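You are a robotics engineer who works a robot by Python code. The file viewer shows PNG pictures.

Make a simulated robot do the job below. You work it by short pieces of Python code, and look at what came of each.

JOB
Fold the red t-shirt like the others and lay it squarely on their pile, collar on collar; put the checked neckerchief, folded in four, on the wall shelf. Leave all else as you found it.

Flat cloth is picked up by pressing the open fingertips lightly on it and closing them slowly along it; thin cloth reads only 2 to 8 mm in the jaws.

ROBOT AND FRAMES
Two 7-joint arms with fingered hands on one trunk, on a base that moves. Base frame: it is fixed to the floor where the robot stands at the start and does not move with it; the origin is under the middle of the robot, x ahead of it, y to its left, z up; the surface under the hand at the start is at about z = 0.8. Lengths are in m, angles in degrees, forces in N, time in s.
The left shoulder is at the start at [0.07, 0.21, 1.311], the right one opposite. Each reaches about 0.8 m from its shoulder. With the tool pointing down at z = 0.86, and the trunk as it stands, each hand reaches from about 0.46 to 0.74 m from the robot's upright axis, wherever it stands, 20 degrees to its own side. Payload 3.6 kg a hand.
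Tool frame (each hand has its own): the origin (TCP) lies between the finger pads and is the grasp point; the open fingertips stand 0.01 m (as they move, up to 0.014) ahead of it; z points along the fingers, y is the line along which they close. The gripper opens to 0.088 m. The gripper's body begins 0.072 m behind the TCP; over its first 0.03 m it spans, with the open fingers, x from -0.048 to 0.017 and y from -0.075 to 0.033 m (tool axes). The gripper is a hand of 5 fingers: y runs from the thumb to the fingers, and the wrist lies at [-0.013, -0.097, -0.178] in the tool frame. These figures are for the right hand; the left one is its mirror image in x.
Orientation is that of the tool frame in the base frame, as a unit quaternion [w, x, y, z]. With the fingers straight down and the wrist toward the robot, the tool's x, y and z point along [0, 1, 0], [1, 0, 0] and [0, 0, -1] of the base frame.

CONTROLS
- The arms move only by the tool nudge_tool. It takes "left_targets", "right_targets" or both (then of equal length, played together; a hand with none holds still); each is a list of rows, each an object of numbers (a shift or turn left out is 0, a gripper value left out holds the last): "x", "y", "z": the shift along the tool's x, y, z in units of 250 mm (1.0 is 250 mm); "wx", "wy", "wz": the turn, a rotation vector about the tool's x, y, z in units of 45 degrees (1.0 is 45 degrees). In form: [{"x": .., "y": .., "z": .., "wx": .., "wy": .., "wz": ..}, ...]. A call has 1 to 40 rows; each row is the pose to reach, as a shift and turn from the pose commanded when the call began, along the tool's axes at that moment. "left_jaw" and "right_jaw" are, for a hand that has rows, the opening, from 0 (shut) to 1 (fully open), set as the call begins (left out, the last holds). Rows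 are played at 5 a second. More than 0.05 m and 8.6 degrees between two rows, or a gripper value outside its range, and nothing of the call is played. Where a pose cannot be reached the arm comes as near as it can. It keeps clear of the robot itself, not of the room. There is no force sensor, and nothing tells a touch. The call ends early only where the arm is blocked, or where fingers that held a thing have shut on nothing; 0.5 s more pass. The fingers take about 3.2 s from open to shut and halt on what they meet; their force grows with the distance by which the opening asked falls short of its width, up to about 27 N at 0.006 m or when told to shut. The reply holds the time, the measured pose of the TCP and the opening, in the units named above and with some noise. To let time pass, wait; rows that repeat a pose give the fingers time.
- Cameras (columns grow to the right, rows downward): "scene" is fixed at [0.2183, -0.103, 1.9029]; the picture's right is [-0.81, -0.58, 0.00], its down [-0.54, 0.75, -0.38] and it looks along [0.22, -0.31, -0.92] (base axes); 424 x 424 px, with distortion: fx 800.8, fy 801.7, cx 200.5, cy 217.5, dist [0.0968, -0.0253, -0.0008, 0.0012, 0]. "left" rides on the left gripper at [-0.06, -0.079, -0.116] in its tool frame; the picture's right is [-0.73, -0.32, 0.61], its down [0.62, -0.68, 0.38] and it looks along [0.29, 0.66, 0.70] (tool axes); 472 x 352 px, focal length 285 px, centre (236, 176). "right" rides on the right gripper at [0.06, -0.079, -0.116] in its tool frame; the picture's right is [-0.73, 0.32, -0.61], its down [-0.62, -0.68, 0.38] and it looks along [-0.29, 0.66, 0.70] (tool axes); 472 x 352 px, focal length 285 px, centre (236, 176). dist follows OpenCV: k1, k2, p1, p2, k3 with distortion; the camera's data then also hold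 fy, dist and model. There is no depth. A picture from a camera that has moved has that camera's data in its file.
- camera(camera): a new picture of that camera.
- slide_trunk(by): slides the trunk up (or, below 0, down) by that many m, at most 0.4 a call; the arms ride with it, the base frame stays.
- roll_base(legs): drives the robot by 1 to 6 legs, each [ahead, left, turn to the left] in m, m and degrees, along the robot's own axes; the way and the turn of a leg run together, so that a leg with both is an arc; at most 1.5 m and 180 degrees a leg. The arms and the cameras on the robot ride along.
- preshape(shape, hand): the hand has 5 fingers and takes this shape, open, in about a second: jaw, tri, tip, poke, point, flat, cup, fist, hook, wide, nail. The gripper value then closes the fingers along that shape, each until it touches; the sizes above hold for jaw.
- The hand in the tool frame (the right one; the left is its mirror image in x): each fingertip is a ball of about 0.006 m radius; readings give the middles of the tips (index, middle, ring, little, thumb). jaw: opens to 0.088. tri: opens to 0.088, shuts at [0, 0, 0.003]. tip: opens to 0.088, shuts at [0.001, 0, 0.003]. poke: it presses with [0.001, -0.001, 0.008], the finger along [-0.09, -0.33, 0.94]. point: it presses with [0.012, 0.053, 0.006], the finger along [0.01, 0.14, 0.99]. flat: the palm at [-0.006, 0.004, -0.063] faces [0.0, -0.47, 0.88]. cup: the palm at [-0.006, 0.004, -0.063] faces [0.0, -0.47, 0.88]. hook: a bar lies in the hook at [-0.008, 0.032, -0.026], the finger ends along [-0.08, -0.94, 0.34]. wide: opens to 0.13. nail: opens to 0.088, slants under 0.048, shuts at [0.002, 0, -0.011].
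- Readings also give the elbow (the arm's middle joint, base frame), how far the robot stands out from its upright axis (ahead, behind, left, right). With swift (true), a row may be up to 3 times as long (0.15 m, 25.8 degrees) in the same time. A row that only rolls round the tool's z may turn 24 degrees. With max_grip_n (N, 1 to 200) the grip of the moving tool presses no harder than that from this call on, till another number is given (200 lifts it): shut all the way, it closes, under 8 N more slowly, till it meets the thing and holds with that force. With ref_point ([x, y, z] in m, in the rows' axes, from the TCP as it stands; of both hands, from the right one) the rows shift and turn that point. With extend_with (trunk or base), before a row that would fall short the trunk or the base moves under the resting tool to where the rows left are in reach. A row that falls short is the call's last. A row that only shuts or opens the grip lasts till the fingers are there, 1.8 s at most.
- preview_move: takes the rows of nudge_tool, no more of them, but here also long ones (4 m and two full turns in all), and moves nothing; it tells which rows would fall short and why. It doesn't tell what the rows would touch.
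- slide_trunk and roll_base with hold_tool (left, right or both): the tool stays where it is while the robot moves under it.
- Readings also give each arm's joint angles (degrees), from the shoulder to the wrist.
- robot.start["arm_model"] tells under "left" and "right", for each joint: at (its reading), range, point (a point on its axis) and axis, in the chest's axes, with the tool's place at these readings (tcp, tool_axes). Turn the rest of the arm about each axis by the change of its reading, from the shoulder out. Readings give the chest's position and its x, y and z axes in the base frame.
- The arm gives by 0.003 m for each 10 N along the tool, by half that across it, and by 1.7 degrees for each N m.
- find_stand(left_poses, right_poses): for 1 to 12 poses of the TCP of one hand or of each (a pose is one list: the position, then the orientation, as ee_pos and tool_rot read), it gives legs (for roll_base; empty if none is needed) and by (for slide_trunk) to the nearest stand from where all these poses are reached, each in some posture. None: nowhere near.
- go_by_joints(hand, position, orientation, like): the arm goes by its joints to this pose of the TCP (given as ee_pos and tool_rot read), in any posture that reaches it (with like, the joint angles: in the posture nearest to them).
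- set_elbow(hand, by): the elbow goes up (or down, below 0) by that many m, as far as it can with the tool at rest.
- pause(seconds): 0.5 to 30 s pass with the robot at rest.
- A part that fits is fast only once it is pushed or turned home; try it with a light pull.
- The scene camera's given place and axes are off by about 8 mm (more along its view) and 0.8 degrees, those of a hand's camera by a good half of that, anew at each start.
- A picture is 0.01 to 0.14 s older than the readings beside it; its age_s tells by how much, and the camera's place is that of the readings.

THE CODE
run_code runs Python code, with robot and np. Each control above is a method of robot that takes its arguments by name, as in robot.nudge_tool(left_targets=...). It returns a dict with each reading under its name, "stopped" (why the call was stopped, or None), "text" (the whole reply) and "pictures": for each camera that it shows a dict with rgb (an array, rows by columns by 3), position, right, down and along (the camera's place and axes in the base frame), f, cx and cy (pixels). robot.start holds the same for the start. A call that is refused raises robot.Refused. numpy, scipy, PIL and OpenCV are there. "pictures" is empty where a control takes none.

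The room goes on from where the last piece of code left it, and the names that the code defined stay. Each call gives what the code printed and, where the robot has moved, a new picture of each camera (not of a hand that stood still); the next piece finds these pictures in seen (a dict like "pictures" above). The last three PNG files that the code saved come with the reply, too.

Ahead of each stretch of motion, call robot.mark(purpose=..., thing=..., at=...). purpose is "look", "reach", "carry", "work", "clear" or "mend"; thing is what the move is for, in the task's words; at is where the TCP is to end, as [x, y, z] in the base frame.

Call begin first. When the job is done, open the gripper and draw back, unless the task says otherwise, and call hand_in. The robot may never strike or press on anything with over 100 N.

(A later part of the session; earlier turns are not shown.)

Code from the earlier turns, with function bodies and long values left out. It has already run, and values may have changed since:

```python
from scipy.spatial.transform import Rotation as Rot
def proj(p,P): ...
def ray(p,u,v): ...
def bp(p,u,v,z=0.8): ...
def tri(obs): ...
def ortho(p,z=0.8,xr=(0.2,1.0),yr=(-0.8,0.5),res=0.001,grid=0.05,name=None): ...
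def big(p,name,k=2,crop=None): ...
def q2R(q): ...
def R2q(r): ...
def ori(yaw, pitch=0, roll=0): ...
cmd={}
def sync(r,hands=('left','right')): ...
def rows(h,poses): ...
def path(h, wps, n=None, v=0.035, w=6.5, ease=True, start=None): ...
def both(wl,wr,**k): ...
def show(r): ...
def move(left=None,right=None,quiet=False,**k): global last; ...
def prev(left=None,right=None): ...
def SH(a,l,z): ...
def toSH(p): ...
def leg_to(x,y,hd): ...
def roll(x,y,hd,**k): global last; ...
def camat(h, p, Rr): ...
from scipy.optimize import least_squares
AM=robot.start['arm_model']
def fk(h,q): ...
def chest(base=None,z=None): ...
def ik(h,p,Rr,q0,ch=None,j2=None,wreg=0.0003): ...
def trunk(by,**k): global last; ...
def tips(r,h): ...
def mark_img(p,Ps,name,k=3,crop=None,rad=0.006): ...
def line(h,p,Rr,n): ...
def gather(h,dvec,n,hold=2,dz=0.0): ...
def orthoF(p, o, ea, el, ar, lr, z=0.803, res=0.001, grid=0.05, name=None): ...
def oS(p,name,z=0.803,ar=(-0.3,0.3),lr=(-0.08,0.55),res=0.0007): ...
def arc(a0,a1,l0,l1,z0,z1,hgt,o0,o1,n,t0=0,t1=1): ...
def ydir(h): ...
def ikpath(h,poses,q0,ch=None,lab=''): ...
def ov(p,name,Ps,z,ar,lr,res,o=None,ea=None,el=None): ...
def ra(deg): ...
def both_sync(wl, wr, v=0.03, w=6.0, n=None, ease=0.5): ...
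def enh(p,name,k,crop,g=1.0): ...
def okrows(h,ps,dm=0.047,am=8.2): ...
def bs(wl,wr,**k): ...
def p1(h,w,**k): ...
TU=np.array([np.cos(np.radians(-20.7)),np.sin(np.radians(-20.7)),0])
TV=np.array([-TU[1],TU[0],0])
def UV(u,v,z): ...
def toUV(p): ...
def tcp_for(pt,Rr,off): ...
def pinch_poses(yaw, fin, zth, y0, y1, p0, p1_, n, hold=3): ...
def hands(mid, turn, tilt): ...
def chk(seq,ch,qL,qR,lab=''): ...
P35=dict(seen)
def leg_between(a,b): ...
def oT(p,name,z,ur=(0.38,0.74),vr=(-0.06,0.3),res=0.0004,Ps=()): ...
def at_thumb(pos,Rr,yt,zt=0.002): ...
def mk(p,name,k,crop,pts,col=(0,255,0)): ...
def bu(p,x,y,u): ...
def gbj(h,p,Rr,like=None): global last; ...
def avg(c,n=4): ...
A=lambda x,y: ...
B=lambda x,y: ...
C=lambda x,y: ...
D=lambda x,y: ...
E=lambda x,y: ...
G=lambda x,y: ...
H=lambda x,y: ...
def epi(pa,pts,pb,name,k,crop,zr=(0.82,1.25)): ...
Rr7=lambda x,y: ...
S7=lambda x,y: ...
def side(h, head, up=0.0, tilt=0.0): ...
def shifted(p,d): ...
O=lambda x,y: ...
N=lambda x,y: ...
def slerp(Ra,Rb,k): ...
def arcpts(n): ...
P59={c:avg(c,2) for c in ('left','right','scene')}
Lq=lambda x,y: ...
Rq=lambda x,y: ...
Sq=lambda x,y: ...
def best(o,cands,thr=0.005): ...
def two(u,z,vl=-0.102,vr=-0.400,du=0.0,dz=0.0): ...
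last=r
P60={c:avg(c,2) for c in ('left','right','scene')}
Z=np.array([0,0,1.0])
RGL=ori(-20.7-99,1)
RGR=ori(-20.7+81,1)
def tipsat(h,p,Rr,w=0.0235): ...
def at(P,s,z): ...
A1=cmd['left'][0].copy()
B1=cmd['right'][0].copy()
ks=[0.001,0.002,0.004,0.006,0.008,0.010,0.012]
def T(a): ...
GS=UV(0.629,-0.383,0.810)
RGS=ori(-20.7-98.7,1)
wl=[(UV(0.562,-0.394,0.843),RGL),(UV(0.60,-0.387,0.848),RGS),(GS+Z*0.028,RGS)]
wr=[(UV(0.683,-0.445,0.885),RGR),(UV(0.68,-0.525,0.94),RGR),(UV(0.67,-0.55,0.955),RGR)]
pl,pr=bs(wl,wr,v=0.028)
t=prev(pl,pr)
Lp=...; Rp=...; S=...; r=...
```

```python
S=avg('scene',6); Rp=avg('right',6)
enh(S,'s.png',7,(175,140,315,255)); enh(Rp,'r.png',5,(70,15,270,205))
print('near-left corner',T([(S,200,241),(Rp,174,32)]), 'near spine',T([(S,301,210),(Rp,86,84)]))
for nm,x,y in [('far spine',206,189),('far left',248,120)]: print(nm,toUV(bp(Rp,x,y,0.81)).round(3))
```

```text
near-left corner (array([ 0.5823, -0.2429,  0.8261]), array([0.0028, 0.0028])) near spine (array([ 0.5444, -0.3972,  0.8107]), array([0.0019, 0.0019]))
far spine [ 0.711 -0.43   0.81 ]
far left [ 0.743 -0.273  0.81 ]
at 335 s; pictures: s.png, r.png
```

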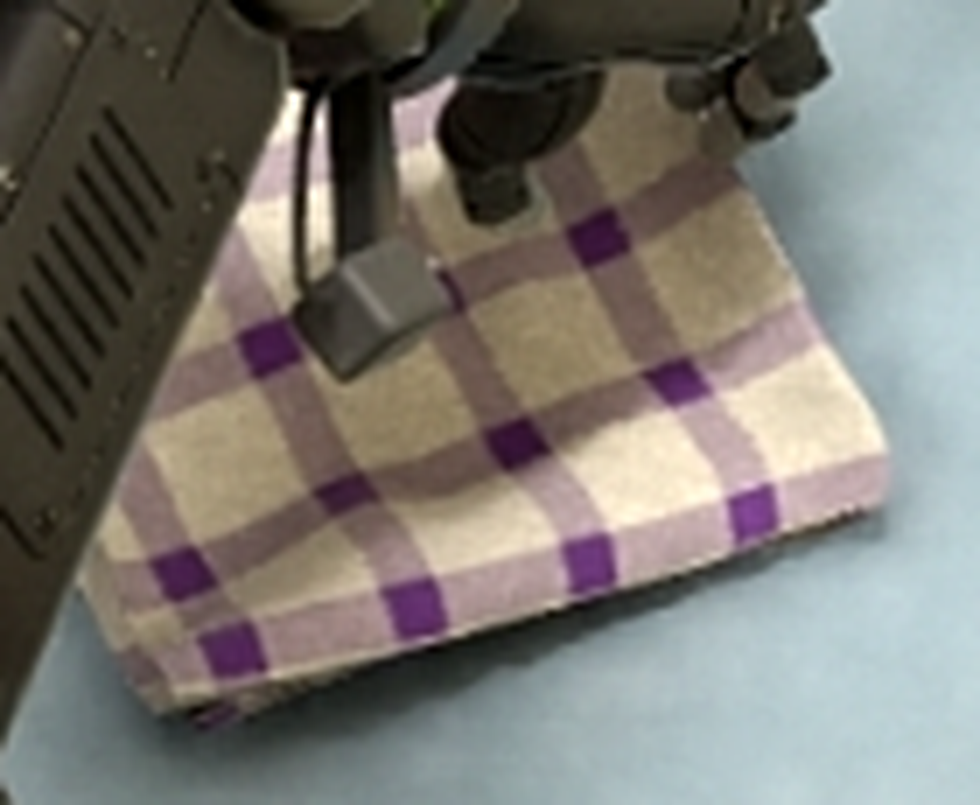

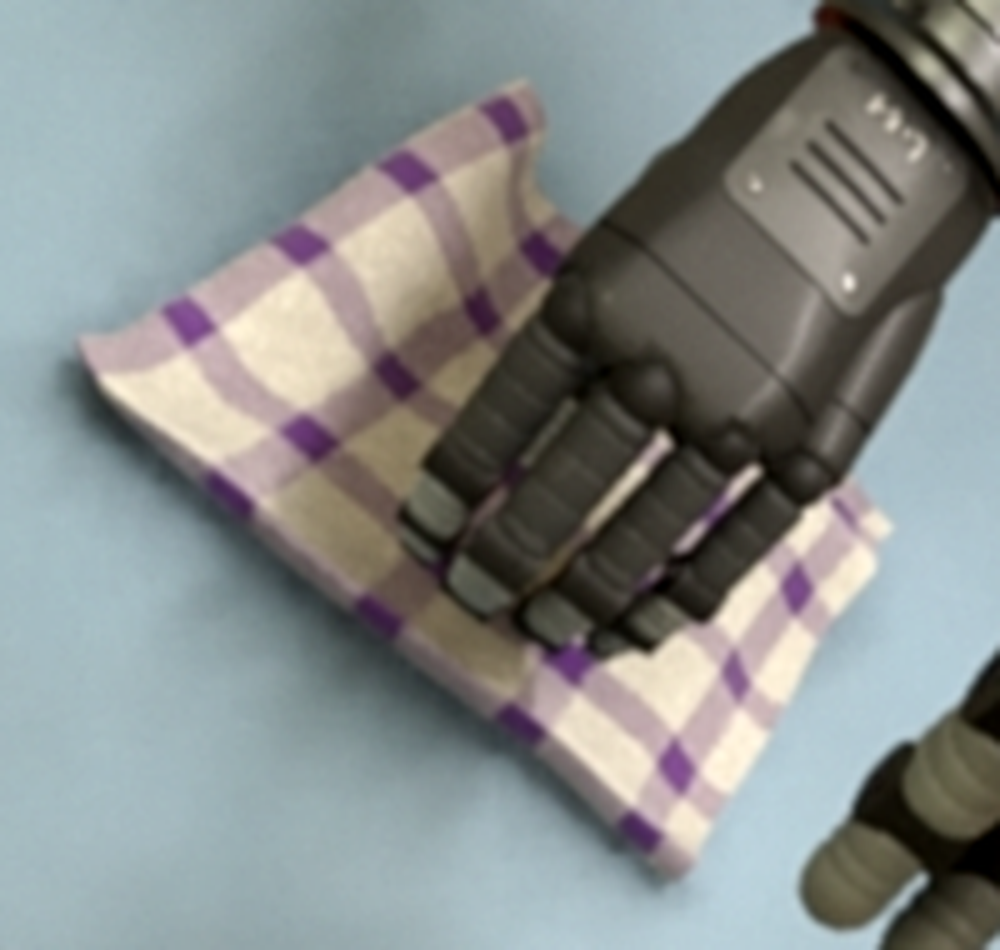

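```python
GS=UV(0.629,-0.384,0.8095)
robot.mark(purpose='reach',thing='checked neckerchief',at=[float(x) for x in GS])
r=move(p1('left',[(GS,RGS)],v=0.012))
dl=ydir('left')*0.002
ks=[0.2,0.45,0.7,0.9,1,1,1,1,1]
r=move([(GS+dl*k,RGS) for k in ks],left_jaw=0)
print([toUV(t).round(4) for t in tips(r,'left')])
S=avg('scene',3); Lp=avg('left',3); Rp=avg('right',3)
enh(S,'s.png',3,(90,60,390,300)); enh(Lp,'l.png',2,(0,0,472,352)); enh(Rp,'r.png',4,(60,10,290,210))
```

```text
t 336.0 stopped None
left [ 0.4512 -0.5827  0.8118] err mm [-1.5 -1.2  2.3] ang 0.4 grip 0.0338 J [49.3, -7.4, -79.9, 37.9, 91.6, -47.9, -71.4] elb [0.4, -0.26, 1.115]
right [ 0.4314 -0.7512  0.9553] err mm [-0.9  0.1  0.3] ang 0.3 grip 0.0446 J [45.0, 56.4, -53.9, 77.4, 105.4, -68.7, -76.2] elb [0.108, -0.785, 1.185]
t 339.8 stopped None
left [ 0.451  -0.5843  0.8128] err mm [-0.7 -1.   3.3] ang 0.3 grip 0.0 J [50.8, -7.7, -83.6, 37.5, 95.4, -46.7, -71.4] elb [0.402, -0.262, 1.119]
right [ 0.4316 -0.7511  0.9552] err mm [-0.7  0.2  0.2] ang 0.3 grip 0.0446 J [45.0, 56.4, -53.9, 77.3, 105.4, -68.8, -76.2] elb [0.108, -0.785, 1.185]
[array([ 0.6229, -0.3904,  0.8094]), array([ 0.6386, -0.3907,  0.8101]), array([ 0.6525, -0.3908,  0.8121]), array([ 0.6638, -0.3927,  0.8225]), array([ 0.6296, -0.3771,  0.8093])]
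at 340 s; pictures: scene, left, s.png, l.png, r.png
```

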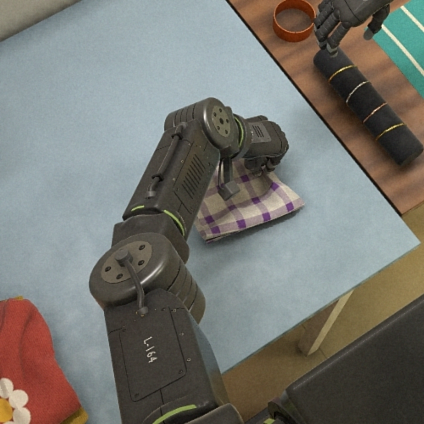

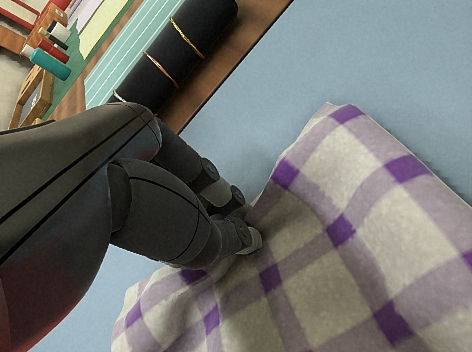

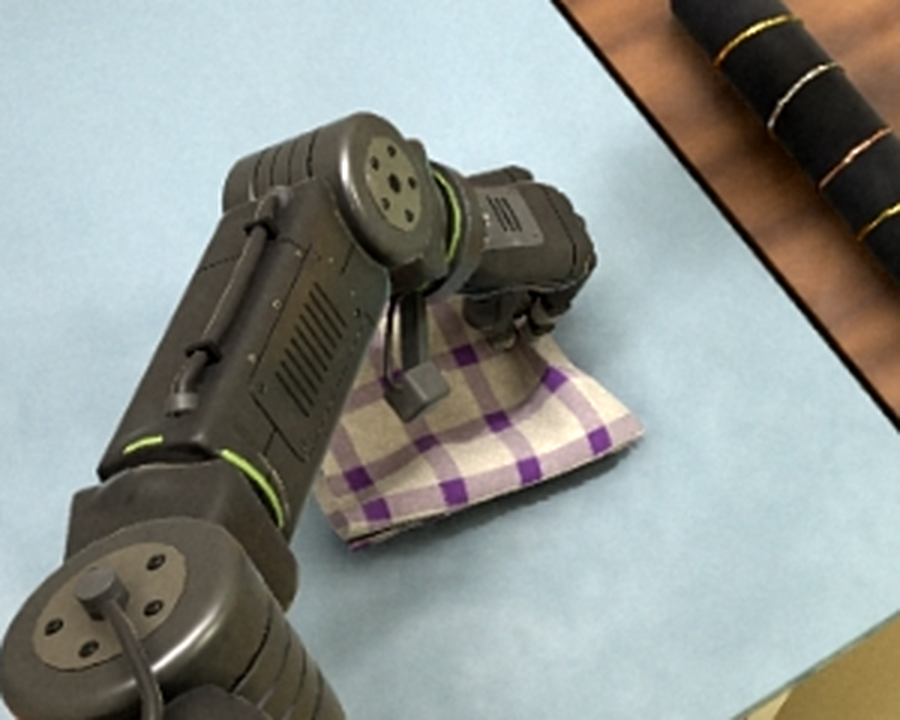

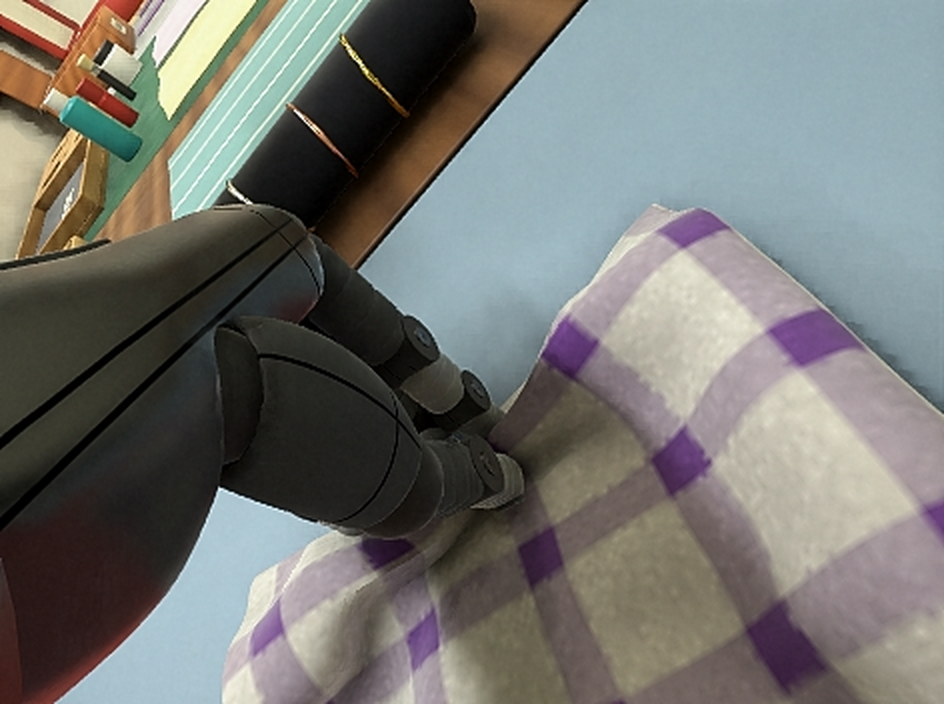

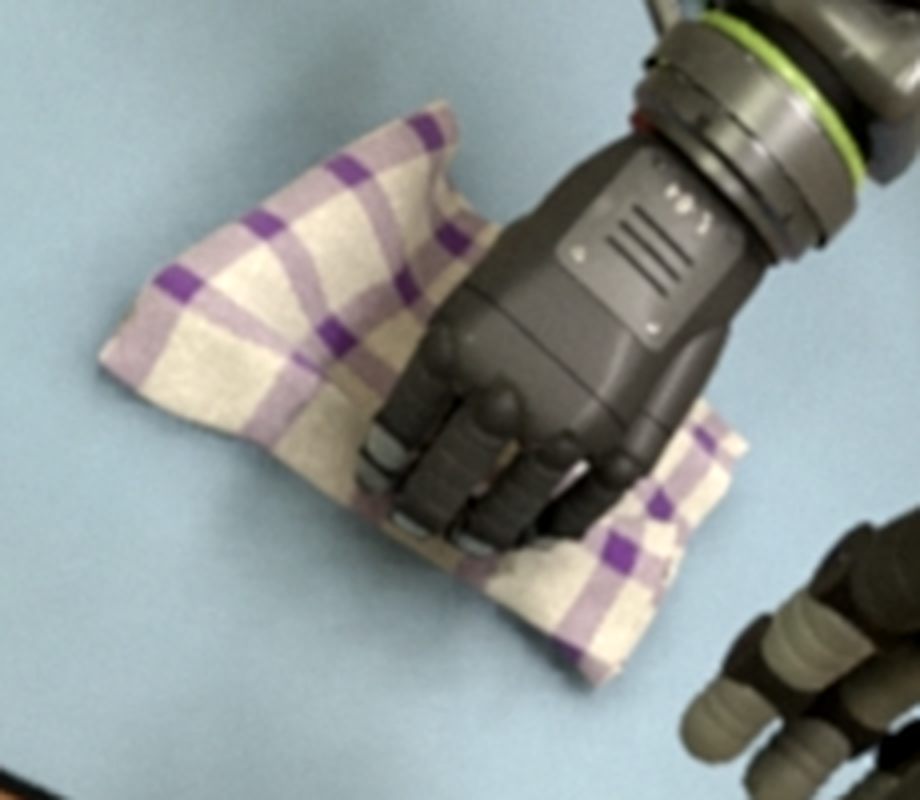

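```python
R1=ori(-20.7-96,3); R2=ori(-20.7-85,8)
wl=[(UV(0.629,-0.378,0.85),RGS),(UV(0.625,-0.34,0.92),R1),(UV(0.615,-0.29,0.995),R2)]
pl=p1('left',wl,v=0.02)
t=prev(pl); print(len(pl),t[:100])
ikpath('left',[pl[len(pl)//2],pl[-1]],np.array(last['left_joint angles']))
if t.startswith('every'):
    robot.mark(purpose='carry',thing='checked neckerchief',at=[float(x) for x in UV(0.995,0.09,1.158)])
    r=move(pl)
    S=avg('scene',3); Lp=avg('left',3); Rp=avg('right',3)
    enh(S,'s.png',3,(40,60,340,300)); enh(Lp,'l.png',2,(0,0,472,352)); enh(Rp,'r.png',3,(60,0,380,220))
```

```text
13 every row is in reach
left fingertips at the last pose, as now bent (base frame): [[0.466, -0.491, 0
 left [ 59.  12. -84.  74.  88. -49. -45.] 0.0 elbow(chest) [ 0.33  0.25 -0.16] u 0.50 v 0.01 z 1.15
 left [ 60.  29. -79.  99.  80. -47. -24.] 0.0 elbow(chest) [ 0.32  0.34 -0.13] u 0.48 v 0.09 z 1.17
t 343.0 stopped None
left [ 0.472  -0.4881  0.9956] err mm [-0.8  0.6  0.6] ang 0.5 grip 0.0 J [63.2, 30.3, -83.1, 100.4, 82.0, -44.2, -23.0] elb [0.489, -0.082, 1.184]
right [ 0.432  -0.7514  0.9548] err mm [-0.3 -0.1 -0.2] ang 0.3 grip 0.0446 J [44.9, 56.5, -53.9, 77.3, 105.5, -68.7, -76.3] elb [0.108, -0.785, 1.185]
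at 344 s; pictures: scene, left, s.png, l.png, r.png
```

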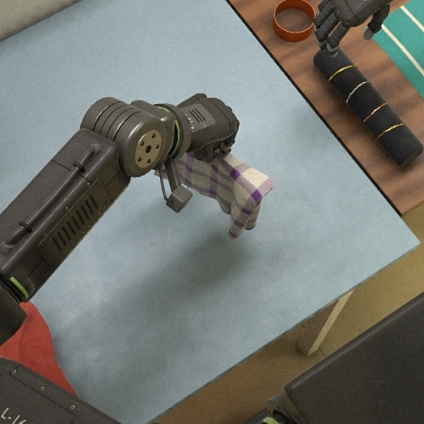

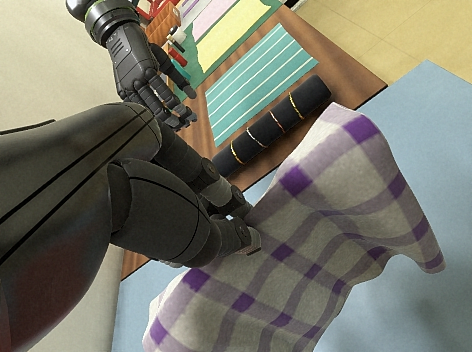

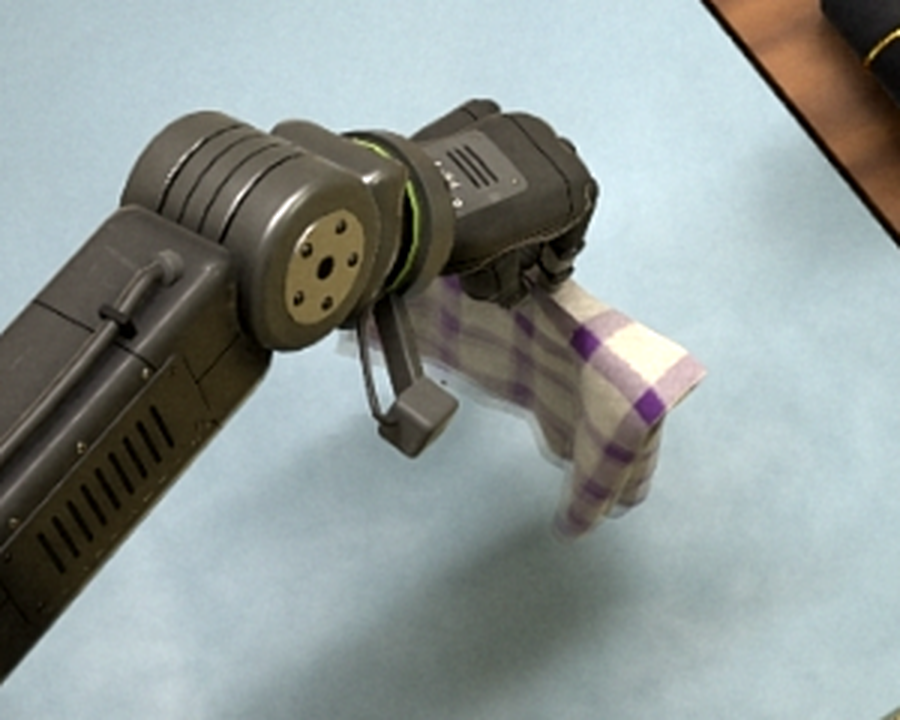

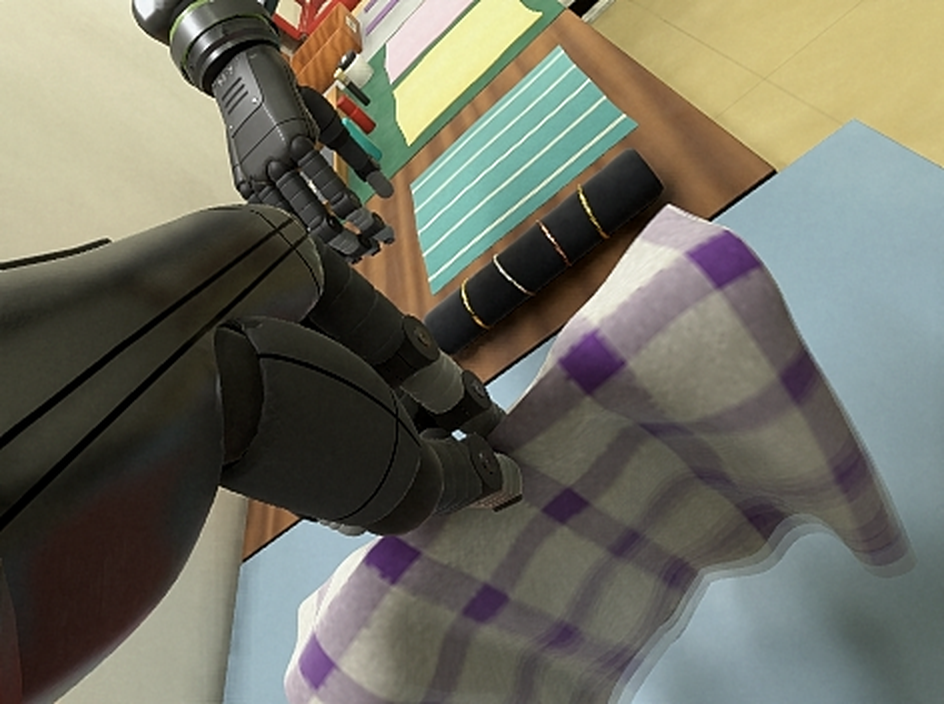

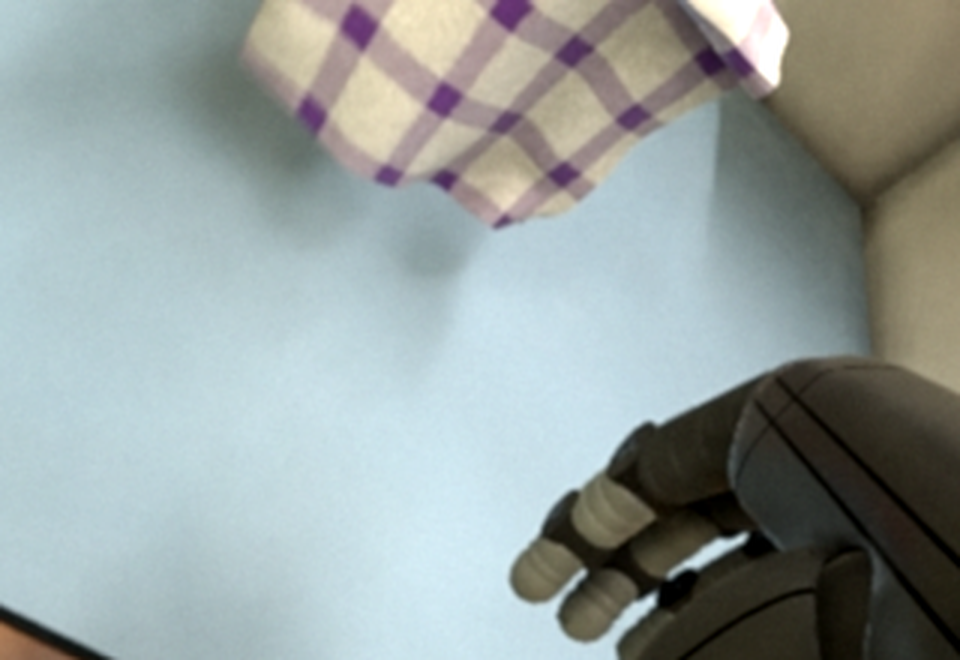

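```python
S=avg('scene',1); Lp=avg('left',1); Rp=avg('right',1)
enh(S,'s.png',5,(140,110,300,260)); enh(Lp,'l.png',2,(0,0,472,352)); enh(Rp,'r.png',4,(120,0,340,100))
Tc,Rc=cmd['left']
t=tri([(S,275,184),(Lp,334,102.5)]); print(toUV(t[0]),t[1],'tool',Rc.inv().apply(t[0]-Tc))
b0=UV(0.164,-0.245,0)
q0=np.array(last['left_joint angles'])
for hd in (0,-15,-25):
  for (du,dv) in ((0,0),(0,0.06)):
    b=b0+TU*du+TV*dv
    ch=chest((b[0]+0.005,b[1],-20.7+hd),1.307)
    print('hd',hd,dv)
    ikpath('left',[(UV(0.68,-0.12,1.12),ori(-20.7-45,18)),(UV(0.78,0.07,1.24),ori(-20.7-5,25)),(UV(0.88,0.085,1.23),ori(-20.7,28)),(UV(0.995,0.085,1.16),ori(-20.7,28))],q0,ch)
```

```text
[ 0.53827042 -0.32838731  0.99321851] [0.00011352091718798269, 0.00011352091718810434] tool [-0.07978328  0.0309988   0.00615559]
hd 0 0
 left [ 62.  59. -66. 119.  64. -43.  17.] 0.0 elbow(chest) [ 0.23  0.46 -0.07] u 0.40 v 0.22 z 1.23
 left [ 71.  66. -56. 106.  52. -55.  38.] 0.0 elbow(chest) [ 0.21  0.48 -0.03] u 0.38 v 0.24 z 1.27
 left [ 74.  51. -59.  81.  46. -48.  33.] 0.0 elbow(chest) [ 0.28  0.44 -0.04] u 0.44 v 0.20 z 1.26
 left [ 82.  16. -41.  11.  59. -27. -19.] 0.0023 elbow(chest) [ 0.37  0.28 -0.02] u 0.54 v 0.04 z 1.29
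hd 0 0.06
 left [ 59.  48. -62. 119.  53. -51.  25.] 0.0 elbow(chest) [ 0.27  0.42 -0.1 ] u 0.44 v 0.24 z 1.20
 left [ 68.  58. -52. 110.  44. -65.  44.] 0.0 elbow(chest) [ 0.25  0.46 -0.05] u 0.41 v 0.28 z 1.25
 left [ 72.  44. -55.  85.  37. -56.  39.] 0.0 elbow(chest) [ 0.3   0.41 -0.06] u 0.46 v 0.23 z 1.25
 left [ 79.  18. -55.  28.  47. -30.  11.] 0.0 elbow(chest) [ 0.36  0.28 -0.04] u 0.53 v 0.11 z 1.26
hd -15 0
 left [ 66.  86. -75. 131.  60. -32.  28.] 0.0 elbow(chest) [ 0.11  0.52 -0.01] u 0.41 v 0.23 z 1.29
 left [ 75.  96. -66. 116.  57. -46.  45.] 0.0 elbow(chest) [0.07 0.52 0.01] u 0.37 v 0.24 z 1.32
 left [ 75.  80. -67.  94.  49. -44.  43.] 0.0 elbow(chest) [ 0.15  0.51 -0.01] u 0.44 v 0.21 z 1.30
 left [ 75.  56. -70.  54.  57. -29.  24.] 0.0 elbow(chest) [ 0.26  0.45 -0.04] u 0.53 v 0.13 z 1.27
hd -15 0.06
 left [ 57.  74. -64. 131.  49. -43.  38.] 0.0 elbow(chest) [ 0.17  0.5  -0.05] u 0.46 v 0.26 z 1.26
 left [ 66.  88. -55. 121.  48. -56.  54.] 0.0 elbow(chest) [0.11 0.52 0.  ] u 0.40 v 0.29 z 1.31
 left [ 68.  73. -57.  99.  41. -54.  49.] 0.0 elbow(chest) [ 0.18  0.5  -0.03] u 0.47 v 0.26 z 1.28
 left [ 71.  52. -61.  61.  42. -36.  35.] 0.0 elbow(chest) [ 0.27  0.44 -0.06] u 0.54 v 0.17 z 1.25
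hd -25 0
 left [ 78. 105. -91. 136.  61. -27.  27.] 0.0 elbow(chest) [0.02 0.52 0.01] u 0.40 v 0.22 z 1.32
 left [ 86. 113. -77. 120.  60. -44.  41.] 0.0 elbow(chest) [-0.03  0.51  0.01] u 0.36 v 0.23 z 1.32
 left [ 84.  98. -79. 100.  52. -40.  45.] 0.0 elbow(chest) [0.06 0.52 0.01] u 0.44 v 0.21 z 1.31
 left [ 79.  76. -83.  65.  58. -25.  34.] 0.0 elbow(chest) [ 0.17  0.5  -0.02] u 0.54 v 0.14 z 1.29
hd -25 0.06
 left [ 71.  93. -83. 138.  44. -35.  48.] 0.0 elbow(chest) [ 0.08  0.52 -0.  ] u 0.46 v 0.26 z 1.31
 left [ 80. 107. -71. 126.  51. -51.  55.] 0.0 elbow(chest) [0.01 0.51 0.02] u 0.39 v 0.28 z 1.33
 left [ 78.  92. -72. 105.  43. -48.  56.] 0.0 elbow(chest) [0.08 0.52 0.  ] u 0.46 v 0.26 z 1.31
 left [ 75.  72. -76.  71.  43. -33.  48.] 0.0 elbow(chest) [ 0.19  0.5  -0.03] u 0.55 v 0.19 z 1.28
at 345 s; pictures: s.png, l.png, r.png
```

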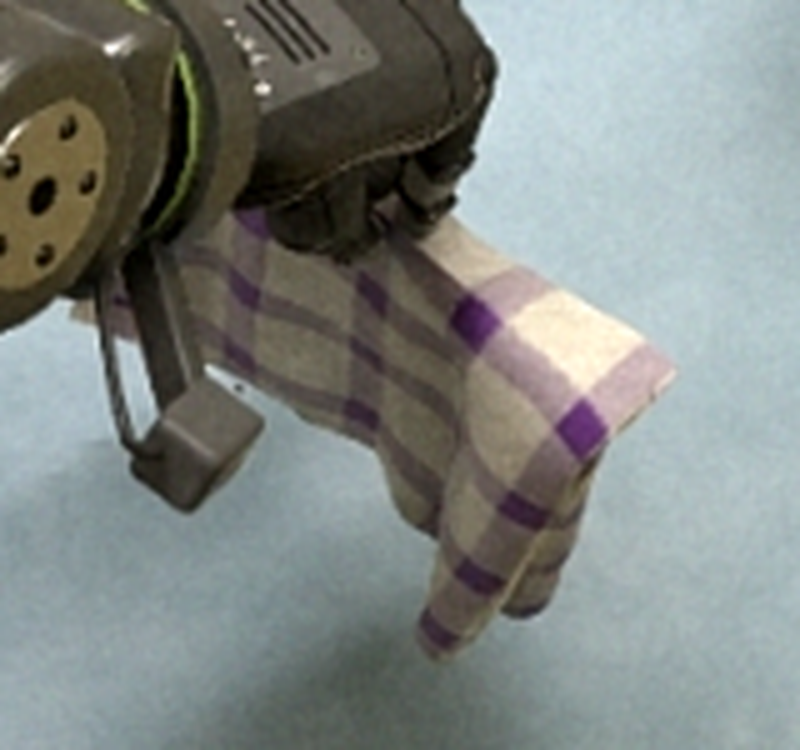

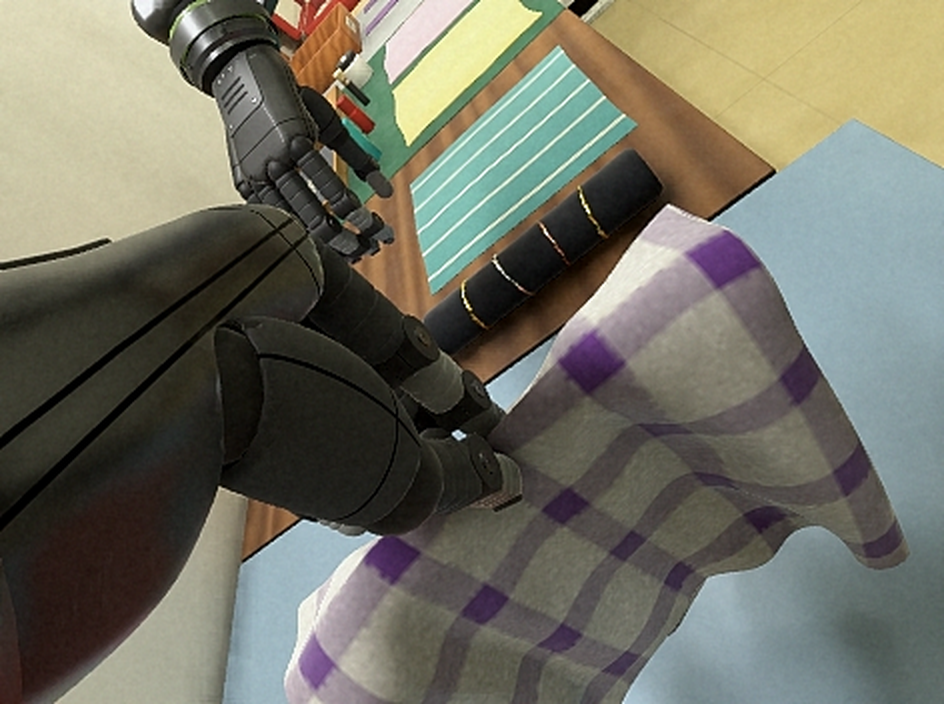

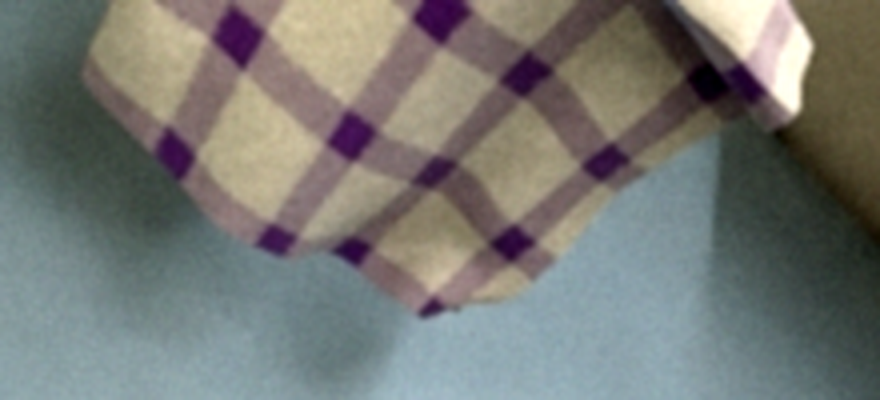

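```python
robot.mark(purpose='carry',thing='checked neckerchief',at=[float(x) for x in UV(0.995,0.085,1.158)])
x,y,hd=last['robot x, y, heading']
r=roll(x,y,hd-15,hold_tool='left')
print(toUV(np.array(r['left_elbow'])),toUV(np.array(r['right_elbow'])),toUV(np.array(r['right_ee_pos'])))
```

```text
base [0.0662, -0.2842, -35.5] stands [0.56, 0.27, 0.5, 0.53] chest [0.0699, -0.288, 1.307]
t 348.0 stopped None
left [ 0.4721 -0.4874  0.9955] err mm [-0.7  1.3  0.5] ang 0.4 grip 0.0 J [58.4, 51.6, -79.9, 114.0, 75.3, -39.5, -13.1] elb [0.527, -0.082, 1.2]
right [ 0.3006 -0.8289  0.955 ] err mm [0. 0. 0.] ang 0.0 grip 0.0446 J [45.0, 56.4, -53.9, 77.2, 105.5, -68.7, -76.4] elb [-0.021, -0.779, 1.185]
[0.52196394 0.10957483 1.2       ] [ 0.25571258 -0.73613387  1.185     ] [ 0.57418977 -0.66913502  0.955     ]
at 348 s; pictures: scene, right
```

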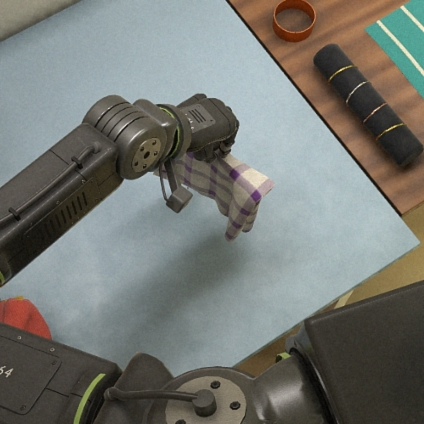

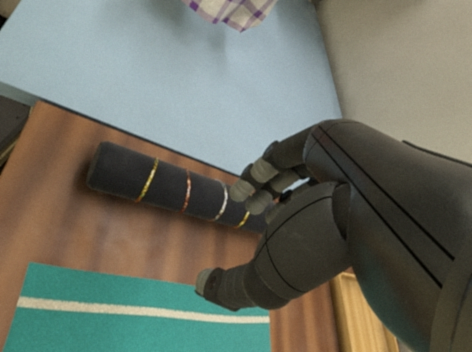

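```python
print(AM['left']['range'])
ch=chest(); q0=np.array(last['left_joint angles'])
def W_(P): return toUV(ch[0]+ch[1]@P)
PRE=UV(0.79,0.075,1.24); RPRE=ori(-20.7,27)
def ik_el(p,Rr,qs,ez):
    c,A=ch; pl=A.T@(np.asarray(p)-c); Rl=A.T@Rr.as_matrix(); lo,hi=np.array(AM['left']['range']).T
    def f(q):
        a,b,pts=fk('left',q); return np.r_[(a-pl)*10,Rot.from_matrix(Rl.T@b).as_rotvec()*2,((c+A@pts[3])[2]-ez)*2]
    s=least_squares(f,np.clip(qs,lo+.1,hi-.1),bounds=(lo,hi)); return s.x,s.cost
qs=np.array([75,90,-66,110,57,-46,45.]); fam={}
for ez in (1.30,1.26,1.22,1.19,1.16,1.13):
    qs,c=ik_el(PRE,RPRE,qs,ez); fam[ez]=qs.copy(); print(ez,qs.round(0),round(c,6),W_(fk('left',qs)[2][3]).round(3))
for ez in (1.19,1.16):
  print('path to',ez)
  for k in np.linspace(0,1,9):
    q=q0+(fam[ez]-q0)*k; a,b,pts=fk('left',q); Rw=ch[1]@b; yy=Rw[:,1]
    print(round(k,2),'tcp',W_(a).round(3),'elb',W_(pts[3]).round(3),'yaw',round(np.degrees(np.arctan2(yy@TV,yy@TU))),'pitch',round(np.degrees(np.arcsin(yy[2]))),'xz',round(np.degrees(np.arcsin(Rw[2,0]))))
  ikpath('left',[(UV(0.86,0.08,1.215),ori(-20.7,27)),(UV(0.93,0.085,1.18),ori(-20.7,25)),(UV(0.995,0.085,1.16),ori(-20.7,25))],fam[ez],ch)
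```

```text
[[-66.0, 170.0], [-23.0, 147.0], [-147.0, 147.0], [2.0, 144.0], [-164.0, 164.0], [-81.0, 81.0], [-172.0, 172.0]]
1.3 [ 123.   94. -112.  116.   48.  -51.   50.] 0.0 [0.378 0.238 1.3  ]
1.26 [ 161.   98. -147.  116.   48.  -55.   45.] 0.00044 [0.381 0.235 1.273]
1.22 [ 162.  100. -147.  116.   48.  -56.   43.] 0.005063 [0.379 0.235 1.264]
1.19 [ 163.  101. -147.  117.   48.  -56.   42.] 0.011764 [0.377 0.234 1.257]
1.16 [ 164.  103. -147.  117.   47.  -56.   41.] 0.021154 [0.375 0.233 1.249]
1.13 [ 165.  105. -147.  118.   47.  -57.   39.] 0.033132 [0.374 0.232 1.24 ]
path to 1.19
0.0 tcp [ 0.613 -0.287  0.997] elb [0.523 0.111 1.199] yaw -85 pitch 8 xz 0
0.12 tcp [ 0.668 -0.233  1.023] elb [0.524 0.133 1.247] yaw -78 pitch 2 xz 7
0.25 tcp [ 0.715 -0.173  1.061] elb [0.51  0.156 1.288] yaw -68 pitch 0 xz 14
0.38 tcp [ 0.751 -0.112  1.104] elb [0.486 0.179 1.316] yaw -57 pitch 1 xz 19
0.5 tcp [ 0.772 -0.053  1.146] elb [0.456 0.2   1.33 ] yaw -45 pitch 5 xz 22
0.62 tcp [ 0.781 -0.001  1.182] elb [0.426 0.218 1.329] yaw -34 pitch 11 xz 21
0.75 tcp [0.783 0.041 1.209] elb [0.4   0.23  1.314] yaw -23 pitch 17 xz 17
0.88 tcp [0.783 0.068 1.227] elb [0.382 0.236 1.289] yaw -11 pitch 24 xz 9
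1.0 tcp [0.785 0.078 1.239] elb [0.377 0.234 1.257] yaw 0 pitch 28 xz 0
 left [ 143.   79. -147.   99.   47.  -36.   60.] 0.0 elbow(chest) [0.13 0.51 0.05] u 0.43 v 0.22 z 1.35
 left [ 126.   63. -144.   77.   56.  -20.   62.] 0.0 elbow(chest) [0.21 0.48 0.07] u 0.49 v 0.17 z 1.38
 left [ 104.   52. -128.   50.   89.  -15.   29.] 0.0 elbow(chest) [0.27 0.44 0.03] u 0.55 v 0.11 z 1.34
path to 1.16
0.0 tcp [ 0.613 -0.287  0.997] elb [0.523 0.111 1.199] yaw -85 pitch 8 xz 0
0.12 tcp [ 0.669 -0.231  1.024] elb [0.523 0.134 1.248] yaw -78 pitch 2 xz 7
0.25 tcp [ 0.717 -0.17   1.062] elb [0.509 0.158 1.289] yaw -68 pitch 0 xz 14
0.38 tcp [ 0.752 -0.108  1.106] elb [0.484 0.181 1.317] yaw -57 pitch 1 xz 20
0.5 tcp [ 0.772 -0.048  1.149] elb [0.453 0.203 1.33 ] yaw -45 pitch 5 xz 23
0.62 tcp [0.78  0.005 1.185] elb [0.422 0.22  1.327] yaw -34 pitch 11 xz 22
0.75 tcp [0.781 0.046 1.211] elb [0.395 0.232 1.31 ] yaw -22 pitch 18 xz 17
0.88 tcp [0.781 0.072 1.227] elb [0.379 0.237 1.283] yaw -11 pitch 24 xz 9
1.0 tcp [0.783 0.079 1.239] elb [0.375 0.233 1.249] yaw 0 pitch 28 xz -1
 left [ 143.   79. -146.   99.   47.  -36.   60.] 0.0 elbow(chest) [0.13 0.51 0.04] u 0.43 v 0.22 z 1.35
 left [ 125.   63. -144.   77.   56.  -20.   62.] 0.0 elbow(chest) [0.21 0.48 0.07] u 0.49 v 0.17 z 1.38
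 left [ 104.   52. -128.   50.   89.  -15.   29.] 0.0 elbow(chest) [0.27 0.44 0.03] u 0.55 v 0.11 z 1.34
at 348 s; pictures: none, as the robot has not moved
```

```python
qs=np.array([10,50,-10,115,40,-60,60.]); fam={}
for ez in (1.10,1.13,1.16,1.19,1.22):
    qs,c=ik_el(PRE,RPRE,qs,ez); fam[ez]=qs.copy(); print(ez,qs.round(0),round(c,6),W_(fk('left',qs)[2][3]).round(3))
def jpath(qa,qb):
  for k in np.linspace(0,1,9):
    q=qa+(qb-qa)*k; a,b,pts=fk('left',q); Rw=ch[1]@b; yy=Rw[:,1]
    print(round(k,2),'tcp',W_(a).round(3),'elb',W_(pts[3]).round(3),'yaw',round(np.degrees(np.arctan2(yy@TV,yy@TU))),'pitch',round(np.degrees(np.arcsin(yy[2]))),'xz',round(np.degrees(np.arcsin(Rw[2,0]))))
for ez in (1.16,1.19):
  print('path to',ez); jpath(q0,fam[ez])
  ikpath('left',[(UV(0.86,0.08,1.215),ori(-20.7,27)),(UV(0.93,0.085,1.18),ori(-20.7,25)),(UV(0.995,0.085,1.16),ori(-20.7,25))],fam[ez],ch)
```

```text
1.1 [ 21.  47.  22. 116.  36. -81.  14.] 0.001952 [0.44  0.143 1.128]
1.13 [ 20.  49.  21. 116.  37. -81.  16.] 3.6e-05 [0.44  0.148 1.134]
1.16 [ 16.  57.  19. 116.  41. -76.  23.] 0.0 [0.424 0.178 1.16 ]
1.19 [ 11.  65.  18. 116.  44. -70.  30.] 0.0 [0.409 0.201 1.19 ]
1.22 [  5.  71.  18. 116.  46. -65.  35.] 0.0 [0.398 0.218 1.22 ]
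path to 1.16
0.0 tcp [ 0.613 -0.287  0.997] elb [0.523 0.111 1.199] yaw -85 pitch 8 xz 0
0.12 tcp [ 0.649 -0.28   1.03 ] elb [0.514 0.117 1.19 ] yaw -79 pitch 11 xz 2
0.25 tcp [ 0.686 -0.26   1.062] elb [0.504 0.124 1.181] yaw -71 pitch 13 xz 4
0.38 tcp [ 0.722 -0.227  1.095] elb [0.493 0.131 1.174] yaw -61 pitch 15 xz 5
0.5 tcp [ 0.753 -0.183  1.126] elb [0.481 0.14  1.169] yaw -51 pitch 18 xz 6
0.62 tcp [ 0.778 -0.129  1.156] elb [0.468 0.149 1.165] yaw -40 pitch 20 xz 5
0.75 tcp [ 0.793 -0.066  1.184] elb [0.454 0.159 1.162] yaw -27 pitch 22 xz 4
0.88 tcp [0.798 0.003 1.212] elb [0.439 0.168 1.16 ] yaw -14 pitch 25 xz 3
1.0 tcp [0.79  0.075 1.24 ] elb [0.424 0.178 1.16 ] yaw 0 pitch 27 xz 0
 left [ 29.  52.   6.  99.  36. -68.  16.] 0.0 elbow(chest) [ 0.18  0.46 -0.15] u 0.46 v 0.15 z 1.16
 left [ 43.  46.  -3.  77.  34. -60.   7.] 0.0 elbow(chest) [ 0.24  0.43 -0.14] u 0.51 v 0.11 z 1.17
 left [ 58.  38.  -9.  50.  33. -48.  -5.] 0.0 elbow(chest) [ 0.29  0.4  -0.1 ] u 0.55 v 0.07 z 1.20
path to 1.19
0.0 tcp [ 0.613 -0.287  0.997] elb [0.523 0.111 1.199] yaw -85 pitch 8 xz 0
0.12 tcp [ 0.649 -0.273  1.025] elb [0.511 0.121 1.19 ] yaw -77 pitch 11 xz 1
0.25 tcp [ 0.685 -0.248  1.053] elb [0.498 0.132 1.183] yaw -68 pitch 12 xz 2
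0.38 tcp [ 0.719 -0.211  1.08 ] elb [0.484 0.144 1.179] yaw -58 pitch 14 xz 2
0.5 tcp [ 0.749 -0.164  1.108] elb [0.469 0.156 1.176] yaw -47 pitch 16 xz 2
0.62 tcp [ 0.772 -0.11   1.137] elb [0.454 0.168 1.177] yaw -36 pitch 18 xz 3
0.75 tcp [ 0.788 -0.05   1.169] elb [0.439 0.18  1.179] yaw -24 pitch 21 xz 2
0.88 tcp [0.794 0.013 1.203] elb [0.424 0.191 1.183] yaw -12 pitch 24 xz 1
1.0 tcp [0.79  0.075 1.24 ] elb [0.409 0.201 1.19 ] yaw 0 pitch 27 xz 0
 left [ 28.  58.   2.  99.  39. -64.  21.] 0.0 elbow(chest) [ 0.17  0.47 -0.13] u 0.45 v 0.17 z 1.18
 left [ 43.  49.  -8.  77.  36. -58.  10.] 0.0 elbow(chest) [ 0.23  0.44 -0.13] u 0.50 v 0.13 z 1.18
 left [ 59.  40. -14.  50.  36. -47.  -2.] 0.0 elbow(chest) [ 0.29  0.41 -0.1 ] u 0.55 v 0.08 z 1.21
at 348 s; pictures: none, as the robot has not moved
```

```python
PRE=UV(0.78,0.075,1.25); RPRE=ori(-20.7,27)
qq,c=ik_el(PRE,RPRE,fam[1.16],1.16); print(qq.round(0),c); jpath(q0,qq)
robot.mark(purpose='carry',thing='checked neckerchief',at=[float(x) for x in UV(0.995,0.085,1.158)])
r=gbj('left',PRE,RPRE,like=qq)
print(toUV(np.array(r['left_elbow'])))
Lp=avg('left',3)
shelf=[UV(0.852,-0.05,1.143),UV(0.852,0.234,1.143),UV(1.055,0.234,1.143),UV(1.055,-0.05,1.143),UV(0.95,0.085,1.143)]
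mk(Lp,'l.png',2,(0,0,472,352),shelf)
```

```text
[ 16.  57.  21. 118.  41. -78.  23.] 5.008511248610282e-26
0.0 tcp [ 0.613 -0.287  0.997] elb [0.523 0.111 1.199] yaw -85 pitch 8 xz 0
0.12 tcp [ 0.648 -0.28   1.031] elb [0.515 0.116 1.19 ] yaw -79 pitch 11 xz 2
0.25 tcp [ 0.685 -0.26   1.066] elb [0.505 0.123 1.182] yaw -71 pitch 13 xz 4
0.38 tcp [ 0.719 -0.228  1.1  ] elb [0.494 0.131 1.175] yaw -62 pitch 15 xz 5
0.5 tcp [ 0.749 -0.184  1.132] elb [0.482 0.14  1.169] yaw -52 pitch 18 xz 6
0.62 tcp [ 0.773 -0.129  1.164] elb [0.468 0.149 1.165] yaw -40 pitch 20 xz 6
0.75 tcp [ 0.787 -0.066  1.193] elb [0.454 0.158 1.162] yaw -28 pitch 22 xz 5
0.88 tcp [0.79  0.003 1.222] elb [0.44  0.168 1.16 ] yaw -14 pitch 25 xz 3
1.0 tcp [0.78  0.075 1.25 ] elb [0.424 0.178 1.16 ] yaw 0 pitch 27 xz 0
t 351.7 stopped None
left [ 0.7566 -0.2055  1.2495] err mm [ 0.4  0.1 -0.5] ang 0.3 grip 0.0 J [-0.6, 74.0, 23.8, 117.3, 48.0, -64.8, 36.7] elb [0.442, 0.072, 1.233]
right [ 0.3014 -0.8281  0.9553] err mm [0.8 0.8 0.3] ang 0.0 grip 0.0446 J [45.1, 56.4, -53.9, 77.2, 105.5, -68.8, -76.3] elb [-0.021, -0.779, 1.185]
[0.38801607 0.22358785 1.233     ]
at 352 s; pictures: scene, left, l.png
```

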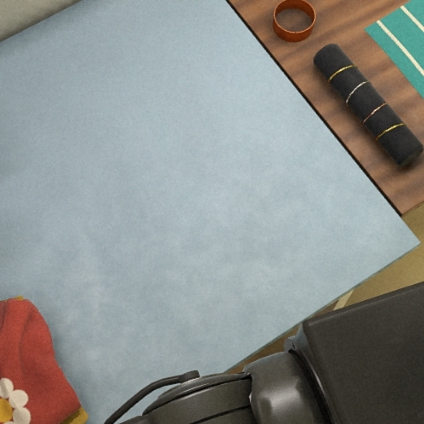

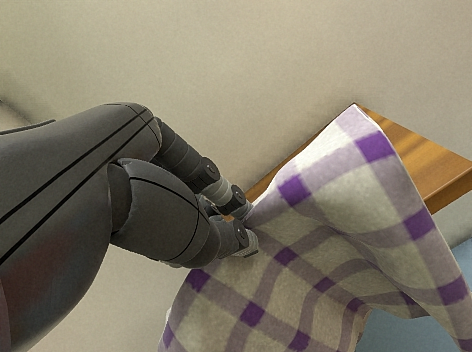

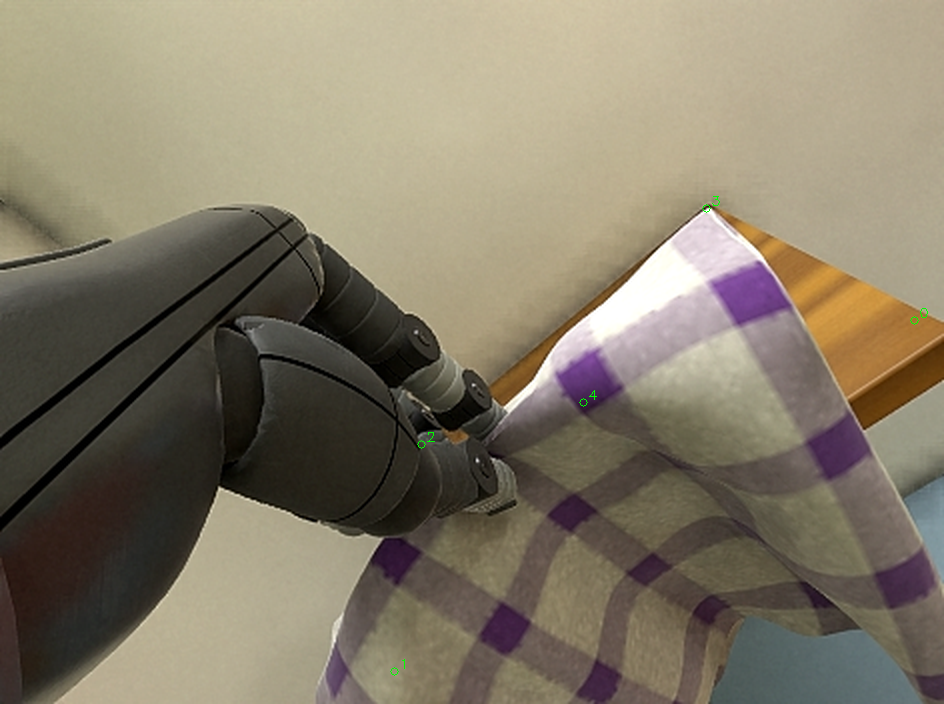

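```python
enh(Lp,'l.png',6,(330,90,472,230))
for nm,x,y in [('back corner',355,102.5),('right edge',420,137),('right edge2',470,161),('front top',426,198),('front top2',471,169),('front low',433,214),('front low2',471,189),('back',250,190),('back2',300,148)]:
    print(nm,[toUV(bp(Lp,x,y,z)).round(3)[:2] for z in (1.122,1.135,1.143,1.15)])
print(Lp['position'],toUV(np.array(Lp['position'])))
# which earlier pictures saw the shelf from above or from the front
for i in range(0,67):
    P=globals().get('P%d'%i)
    if P is None: continue
    items=P.items() if 'rgb' not in P else [('?',P)]
    for c,p in items:
        if not isinstance(p,dict) or 'rgb' not in p: continue
        q=proj(p,UV(0.95,0.1,1.15)); H,Wd=p['rgb'].shape[:2]
        if not np.isnan(q).any() and 0<q[0]<Wd and 0<q[1]<H and (UV(0.95,0.1,1.15)-np.array(p['position']))@np.array(p['along'])>0: print(i,c,q.round(0),toUV(np.array(p['position'])).round(2))
```

```text
back corner [array([ 1.1  , -0.061]), array([ 1.071, -0.056]), array([ 1.053, -0.053]), array([ 1.037, -0.05 ])]
right edge [array([ 0.931, -0.06 ]), array([ 0.913, -0.055]), array([ 0.901, -0.052]), array([ 0.892, -0.049])]
right edge2 [array([ 0.866, -0.062]), array([ 0.852, -0.057]), array([ 0.843, -0.054]), array([ 0.836, -0.051])]
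front top [array([ 0.859, -0.019]), array([ 0.845, -0.016]), array([ 0.837, -0.015]), array([ 0.83 , -0.014])]
front top2 [array([ 0.858, -0.057]), array([ 0.845, -0.052]), array([ 0.837, -0.049]), array([ 0.829, -0.046])]
front low [array([ 0.841, -0.013]), array([ 0.829, -0.011]), array([ 0.821, -0.01 ]), array([ 0.815, -0.009])]
front low2 [array([ 0.842, -0.044]), array([ 0.829, -0.04 ]), array([ 0.822, -0.038]), array([ 0.815, -0.035])]
back [array([1.098, 0.159]), array([1.069, 0.149]), array([1.051, 0.144]), array([1.035, 0.138])]
back2 [array([1.1  , 0.047]), array([1.071, 0.045]), array([1.053, 0.043]), array([1.037, 0.042])]
[ 0.6202 -0.2181  1.3178] [0.65725525 0.01520475 1.3178    ]
35 right [396.  82.] [ 0.55 -0.41  1.15]
53 right [ 62. 136.] [ 0.63 -0.44  1.07]
59 left [ 64. 306.] [ 0.65 -0.13  1.22]
59 right [158.  87.] [ 0.66 -0.49  1.19]
60 right [273.  70.] [ 0.41 -0.47  1.02]
at 352 s; pictures: l.png
```

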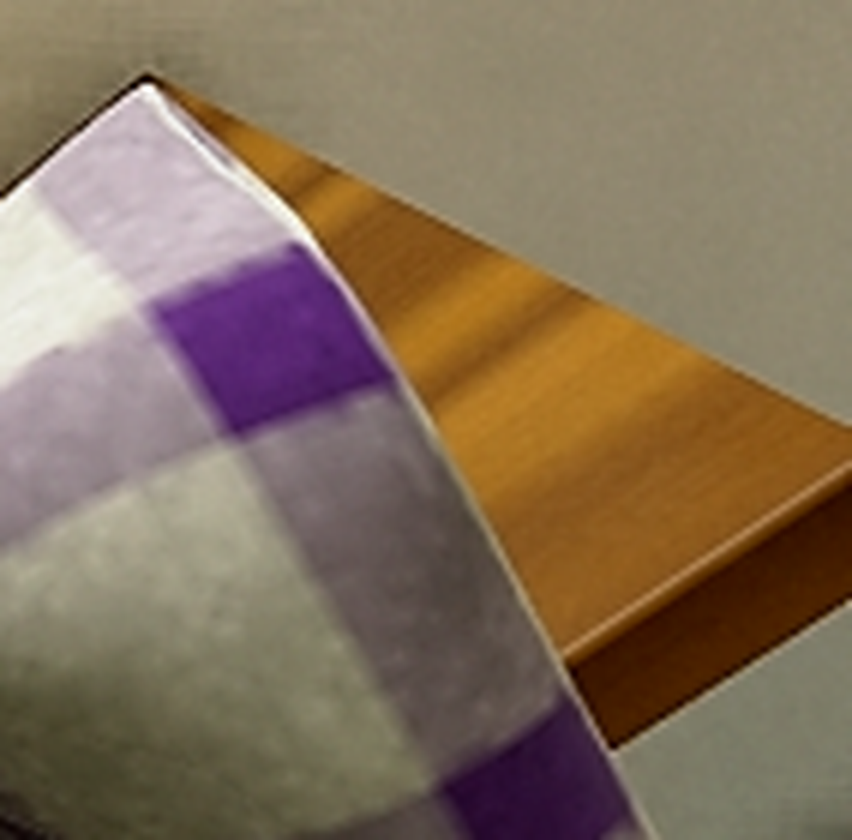

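```python
shelf=[UV(0.838,-0.052,1.143),UV(0.838,0.234,1.143),UV(1.055,0.234,1.143),UV(1.055,-0.052,1.143)]
mk(P59['right'],'a.png',4,(60,0,280,180),shelf); mk(P35['right'],'b.png',4,(290,0,472,180),shelf); mk(P60['right'],'c.png',4,(180,0,380,160),shelf)
```

```text
at 352 s; pictures: a.png, b.png, c.png
```

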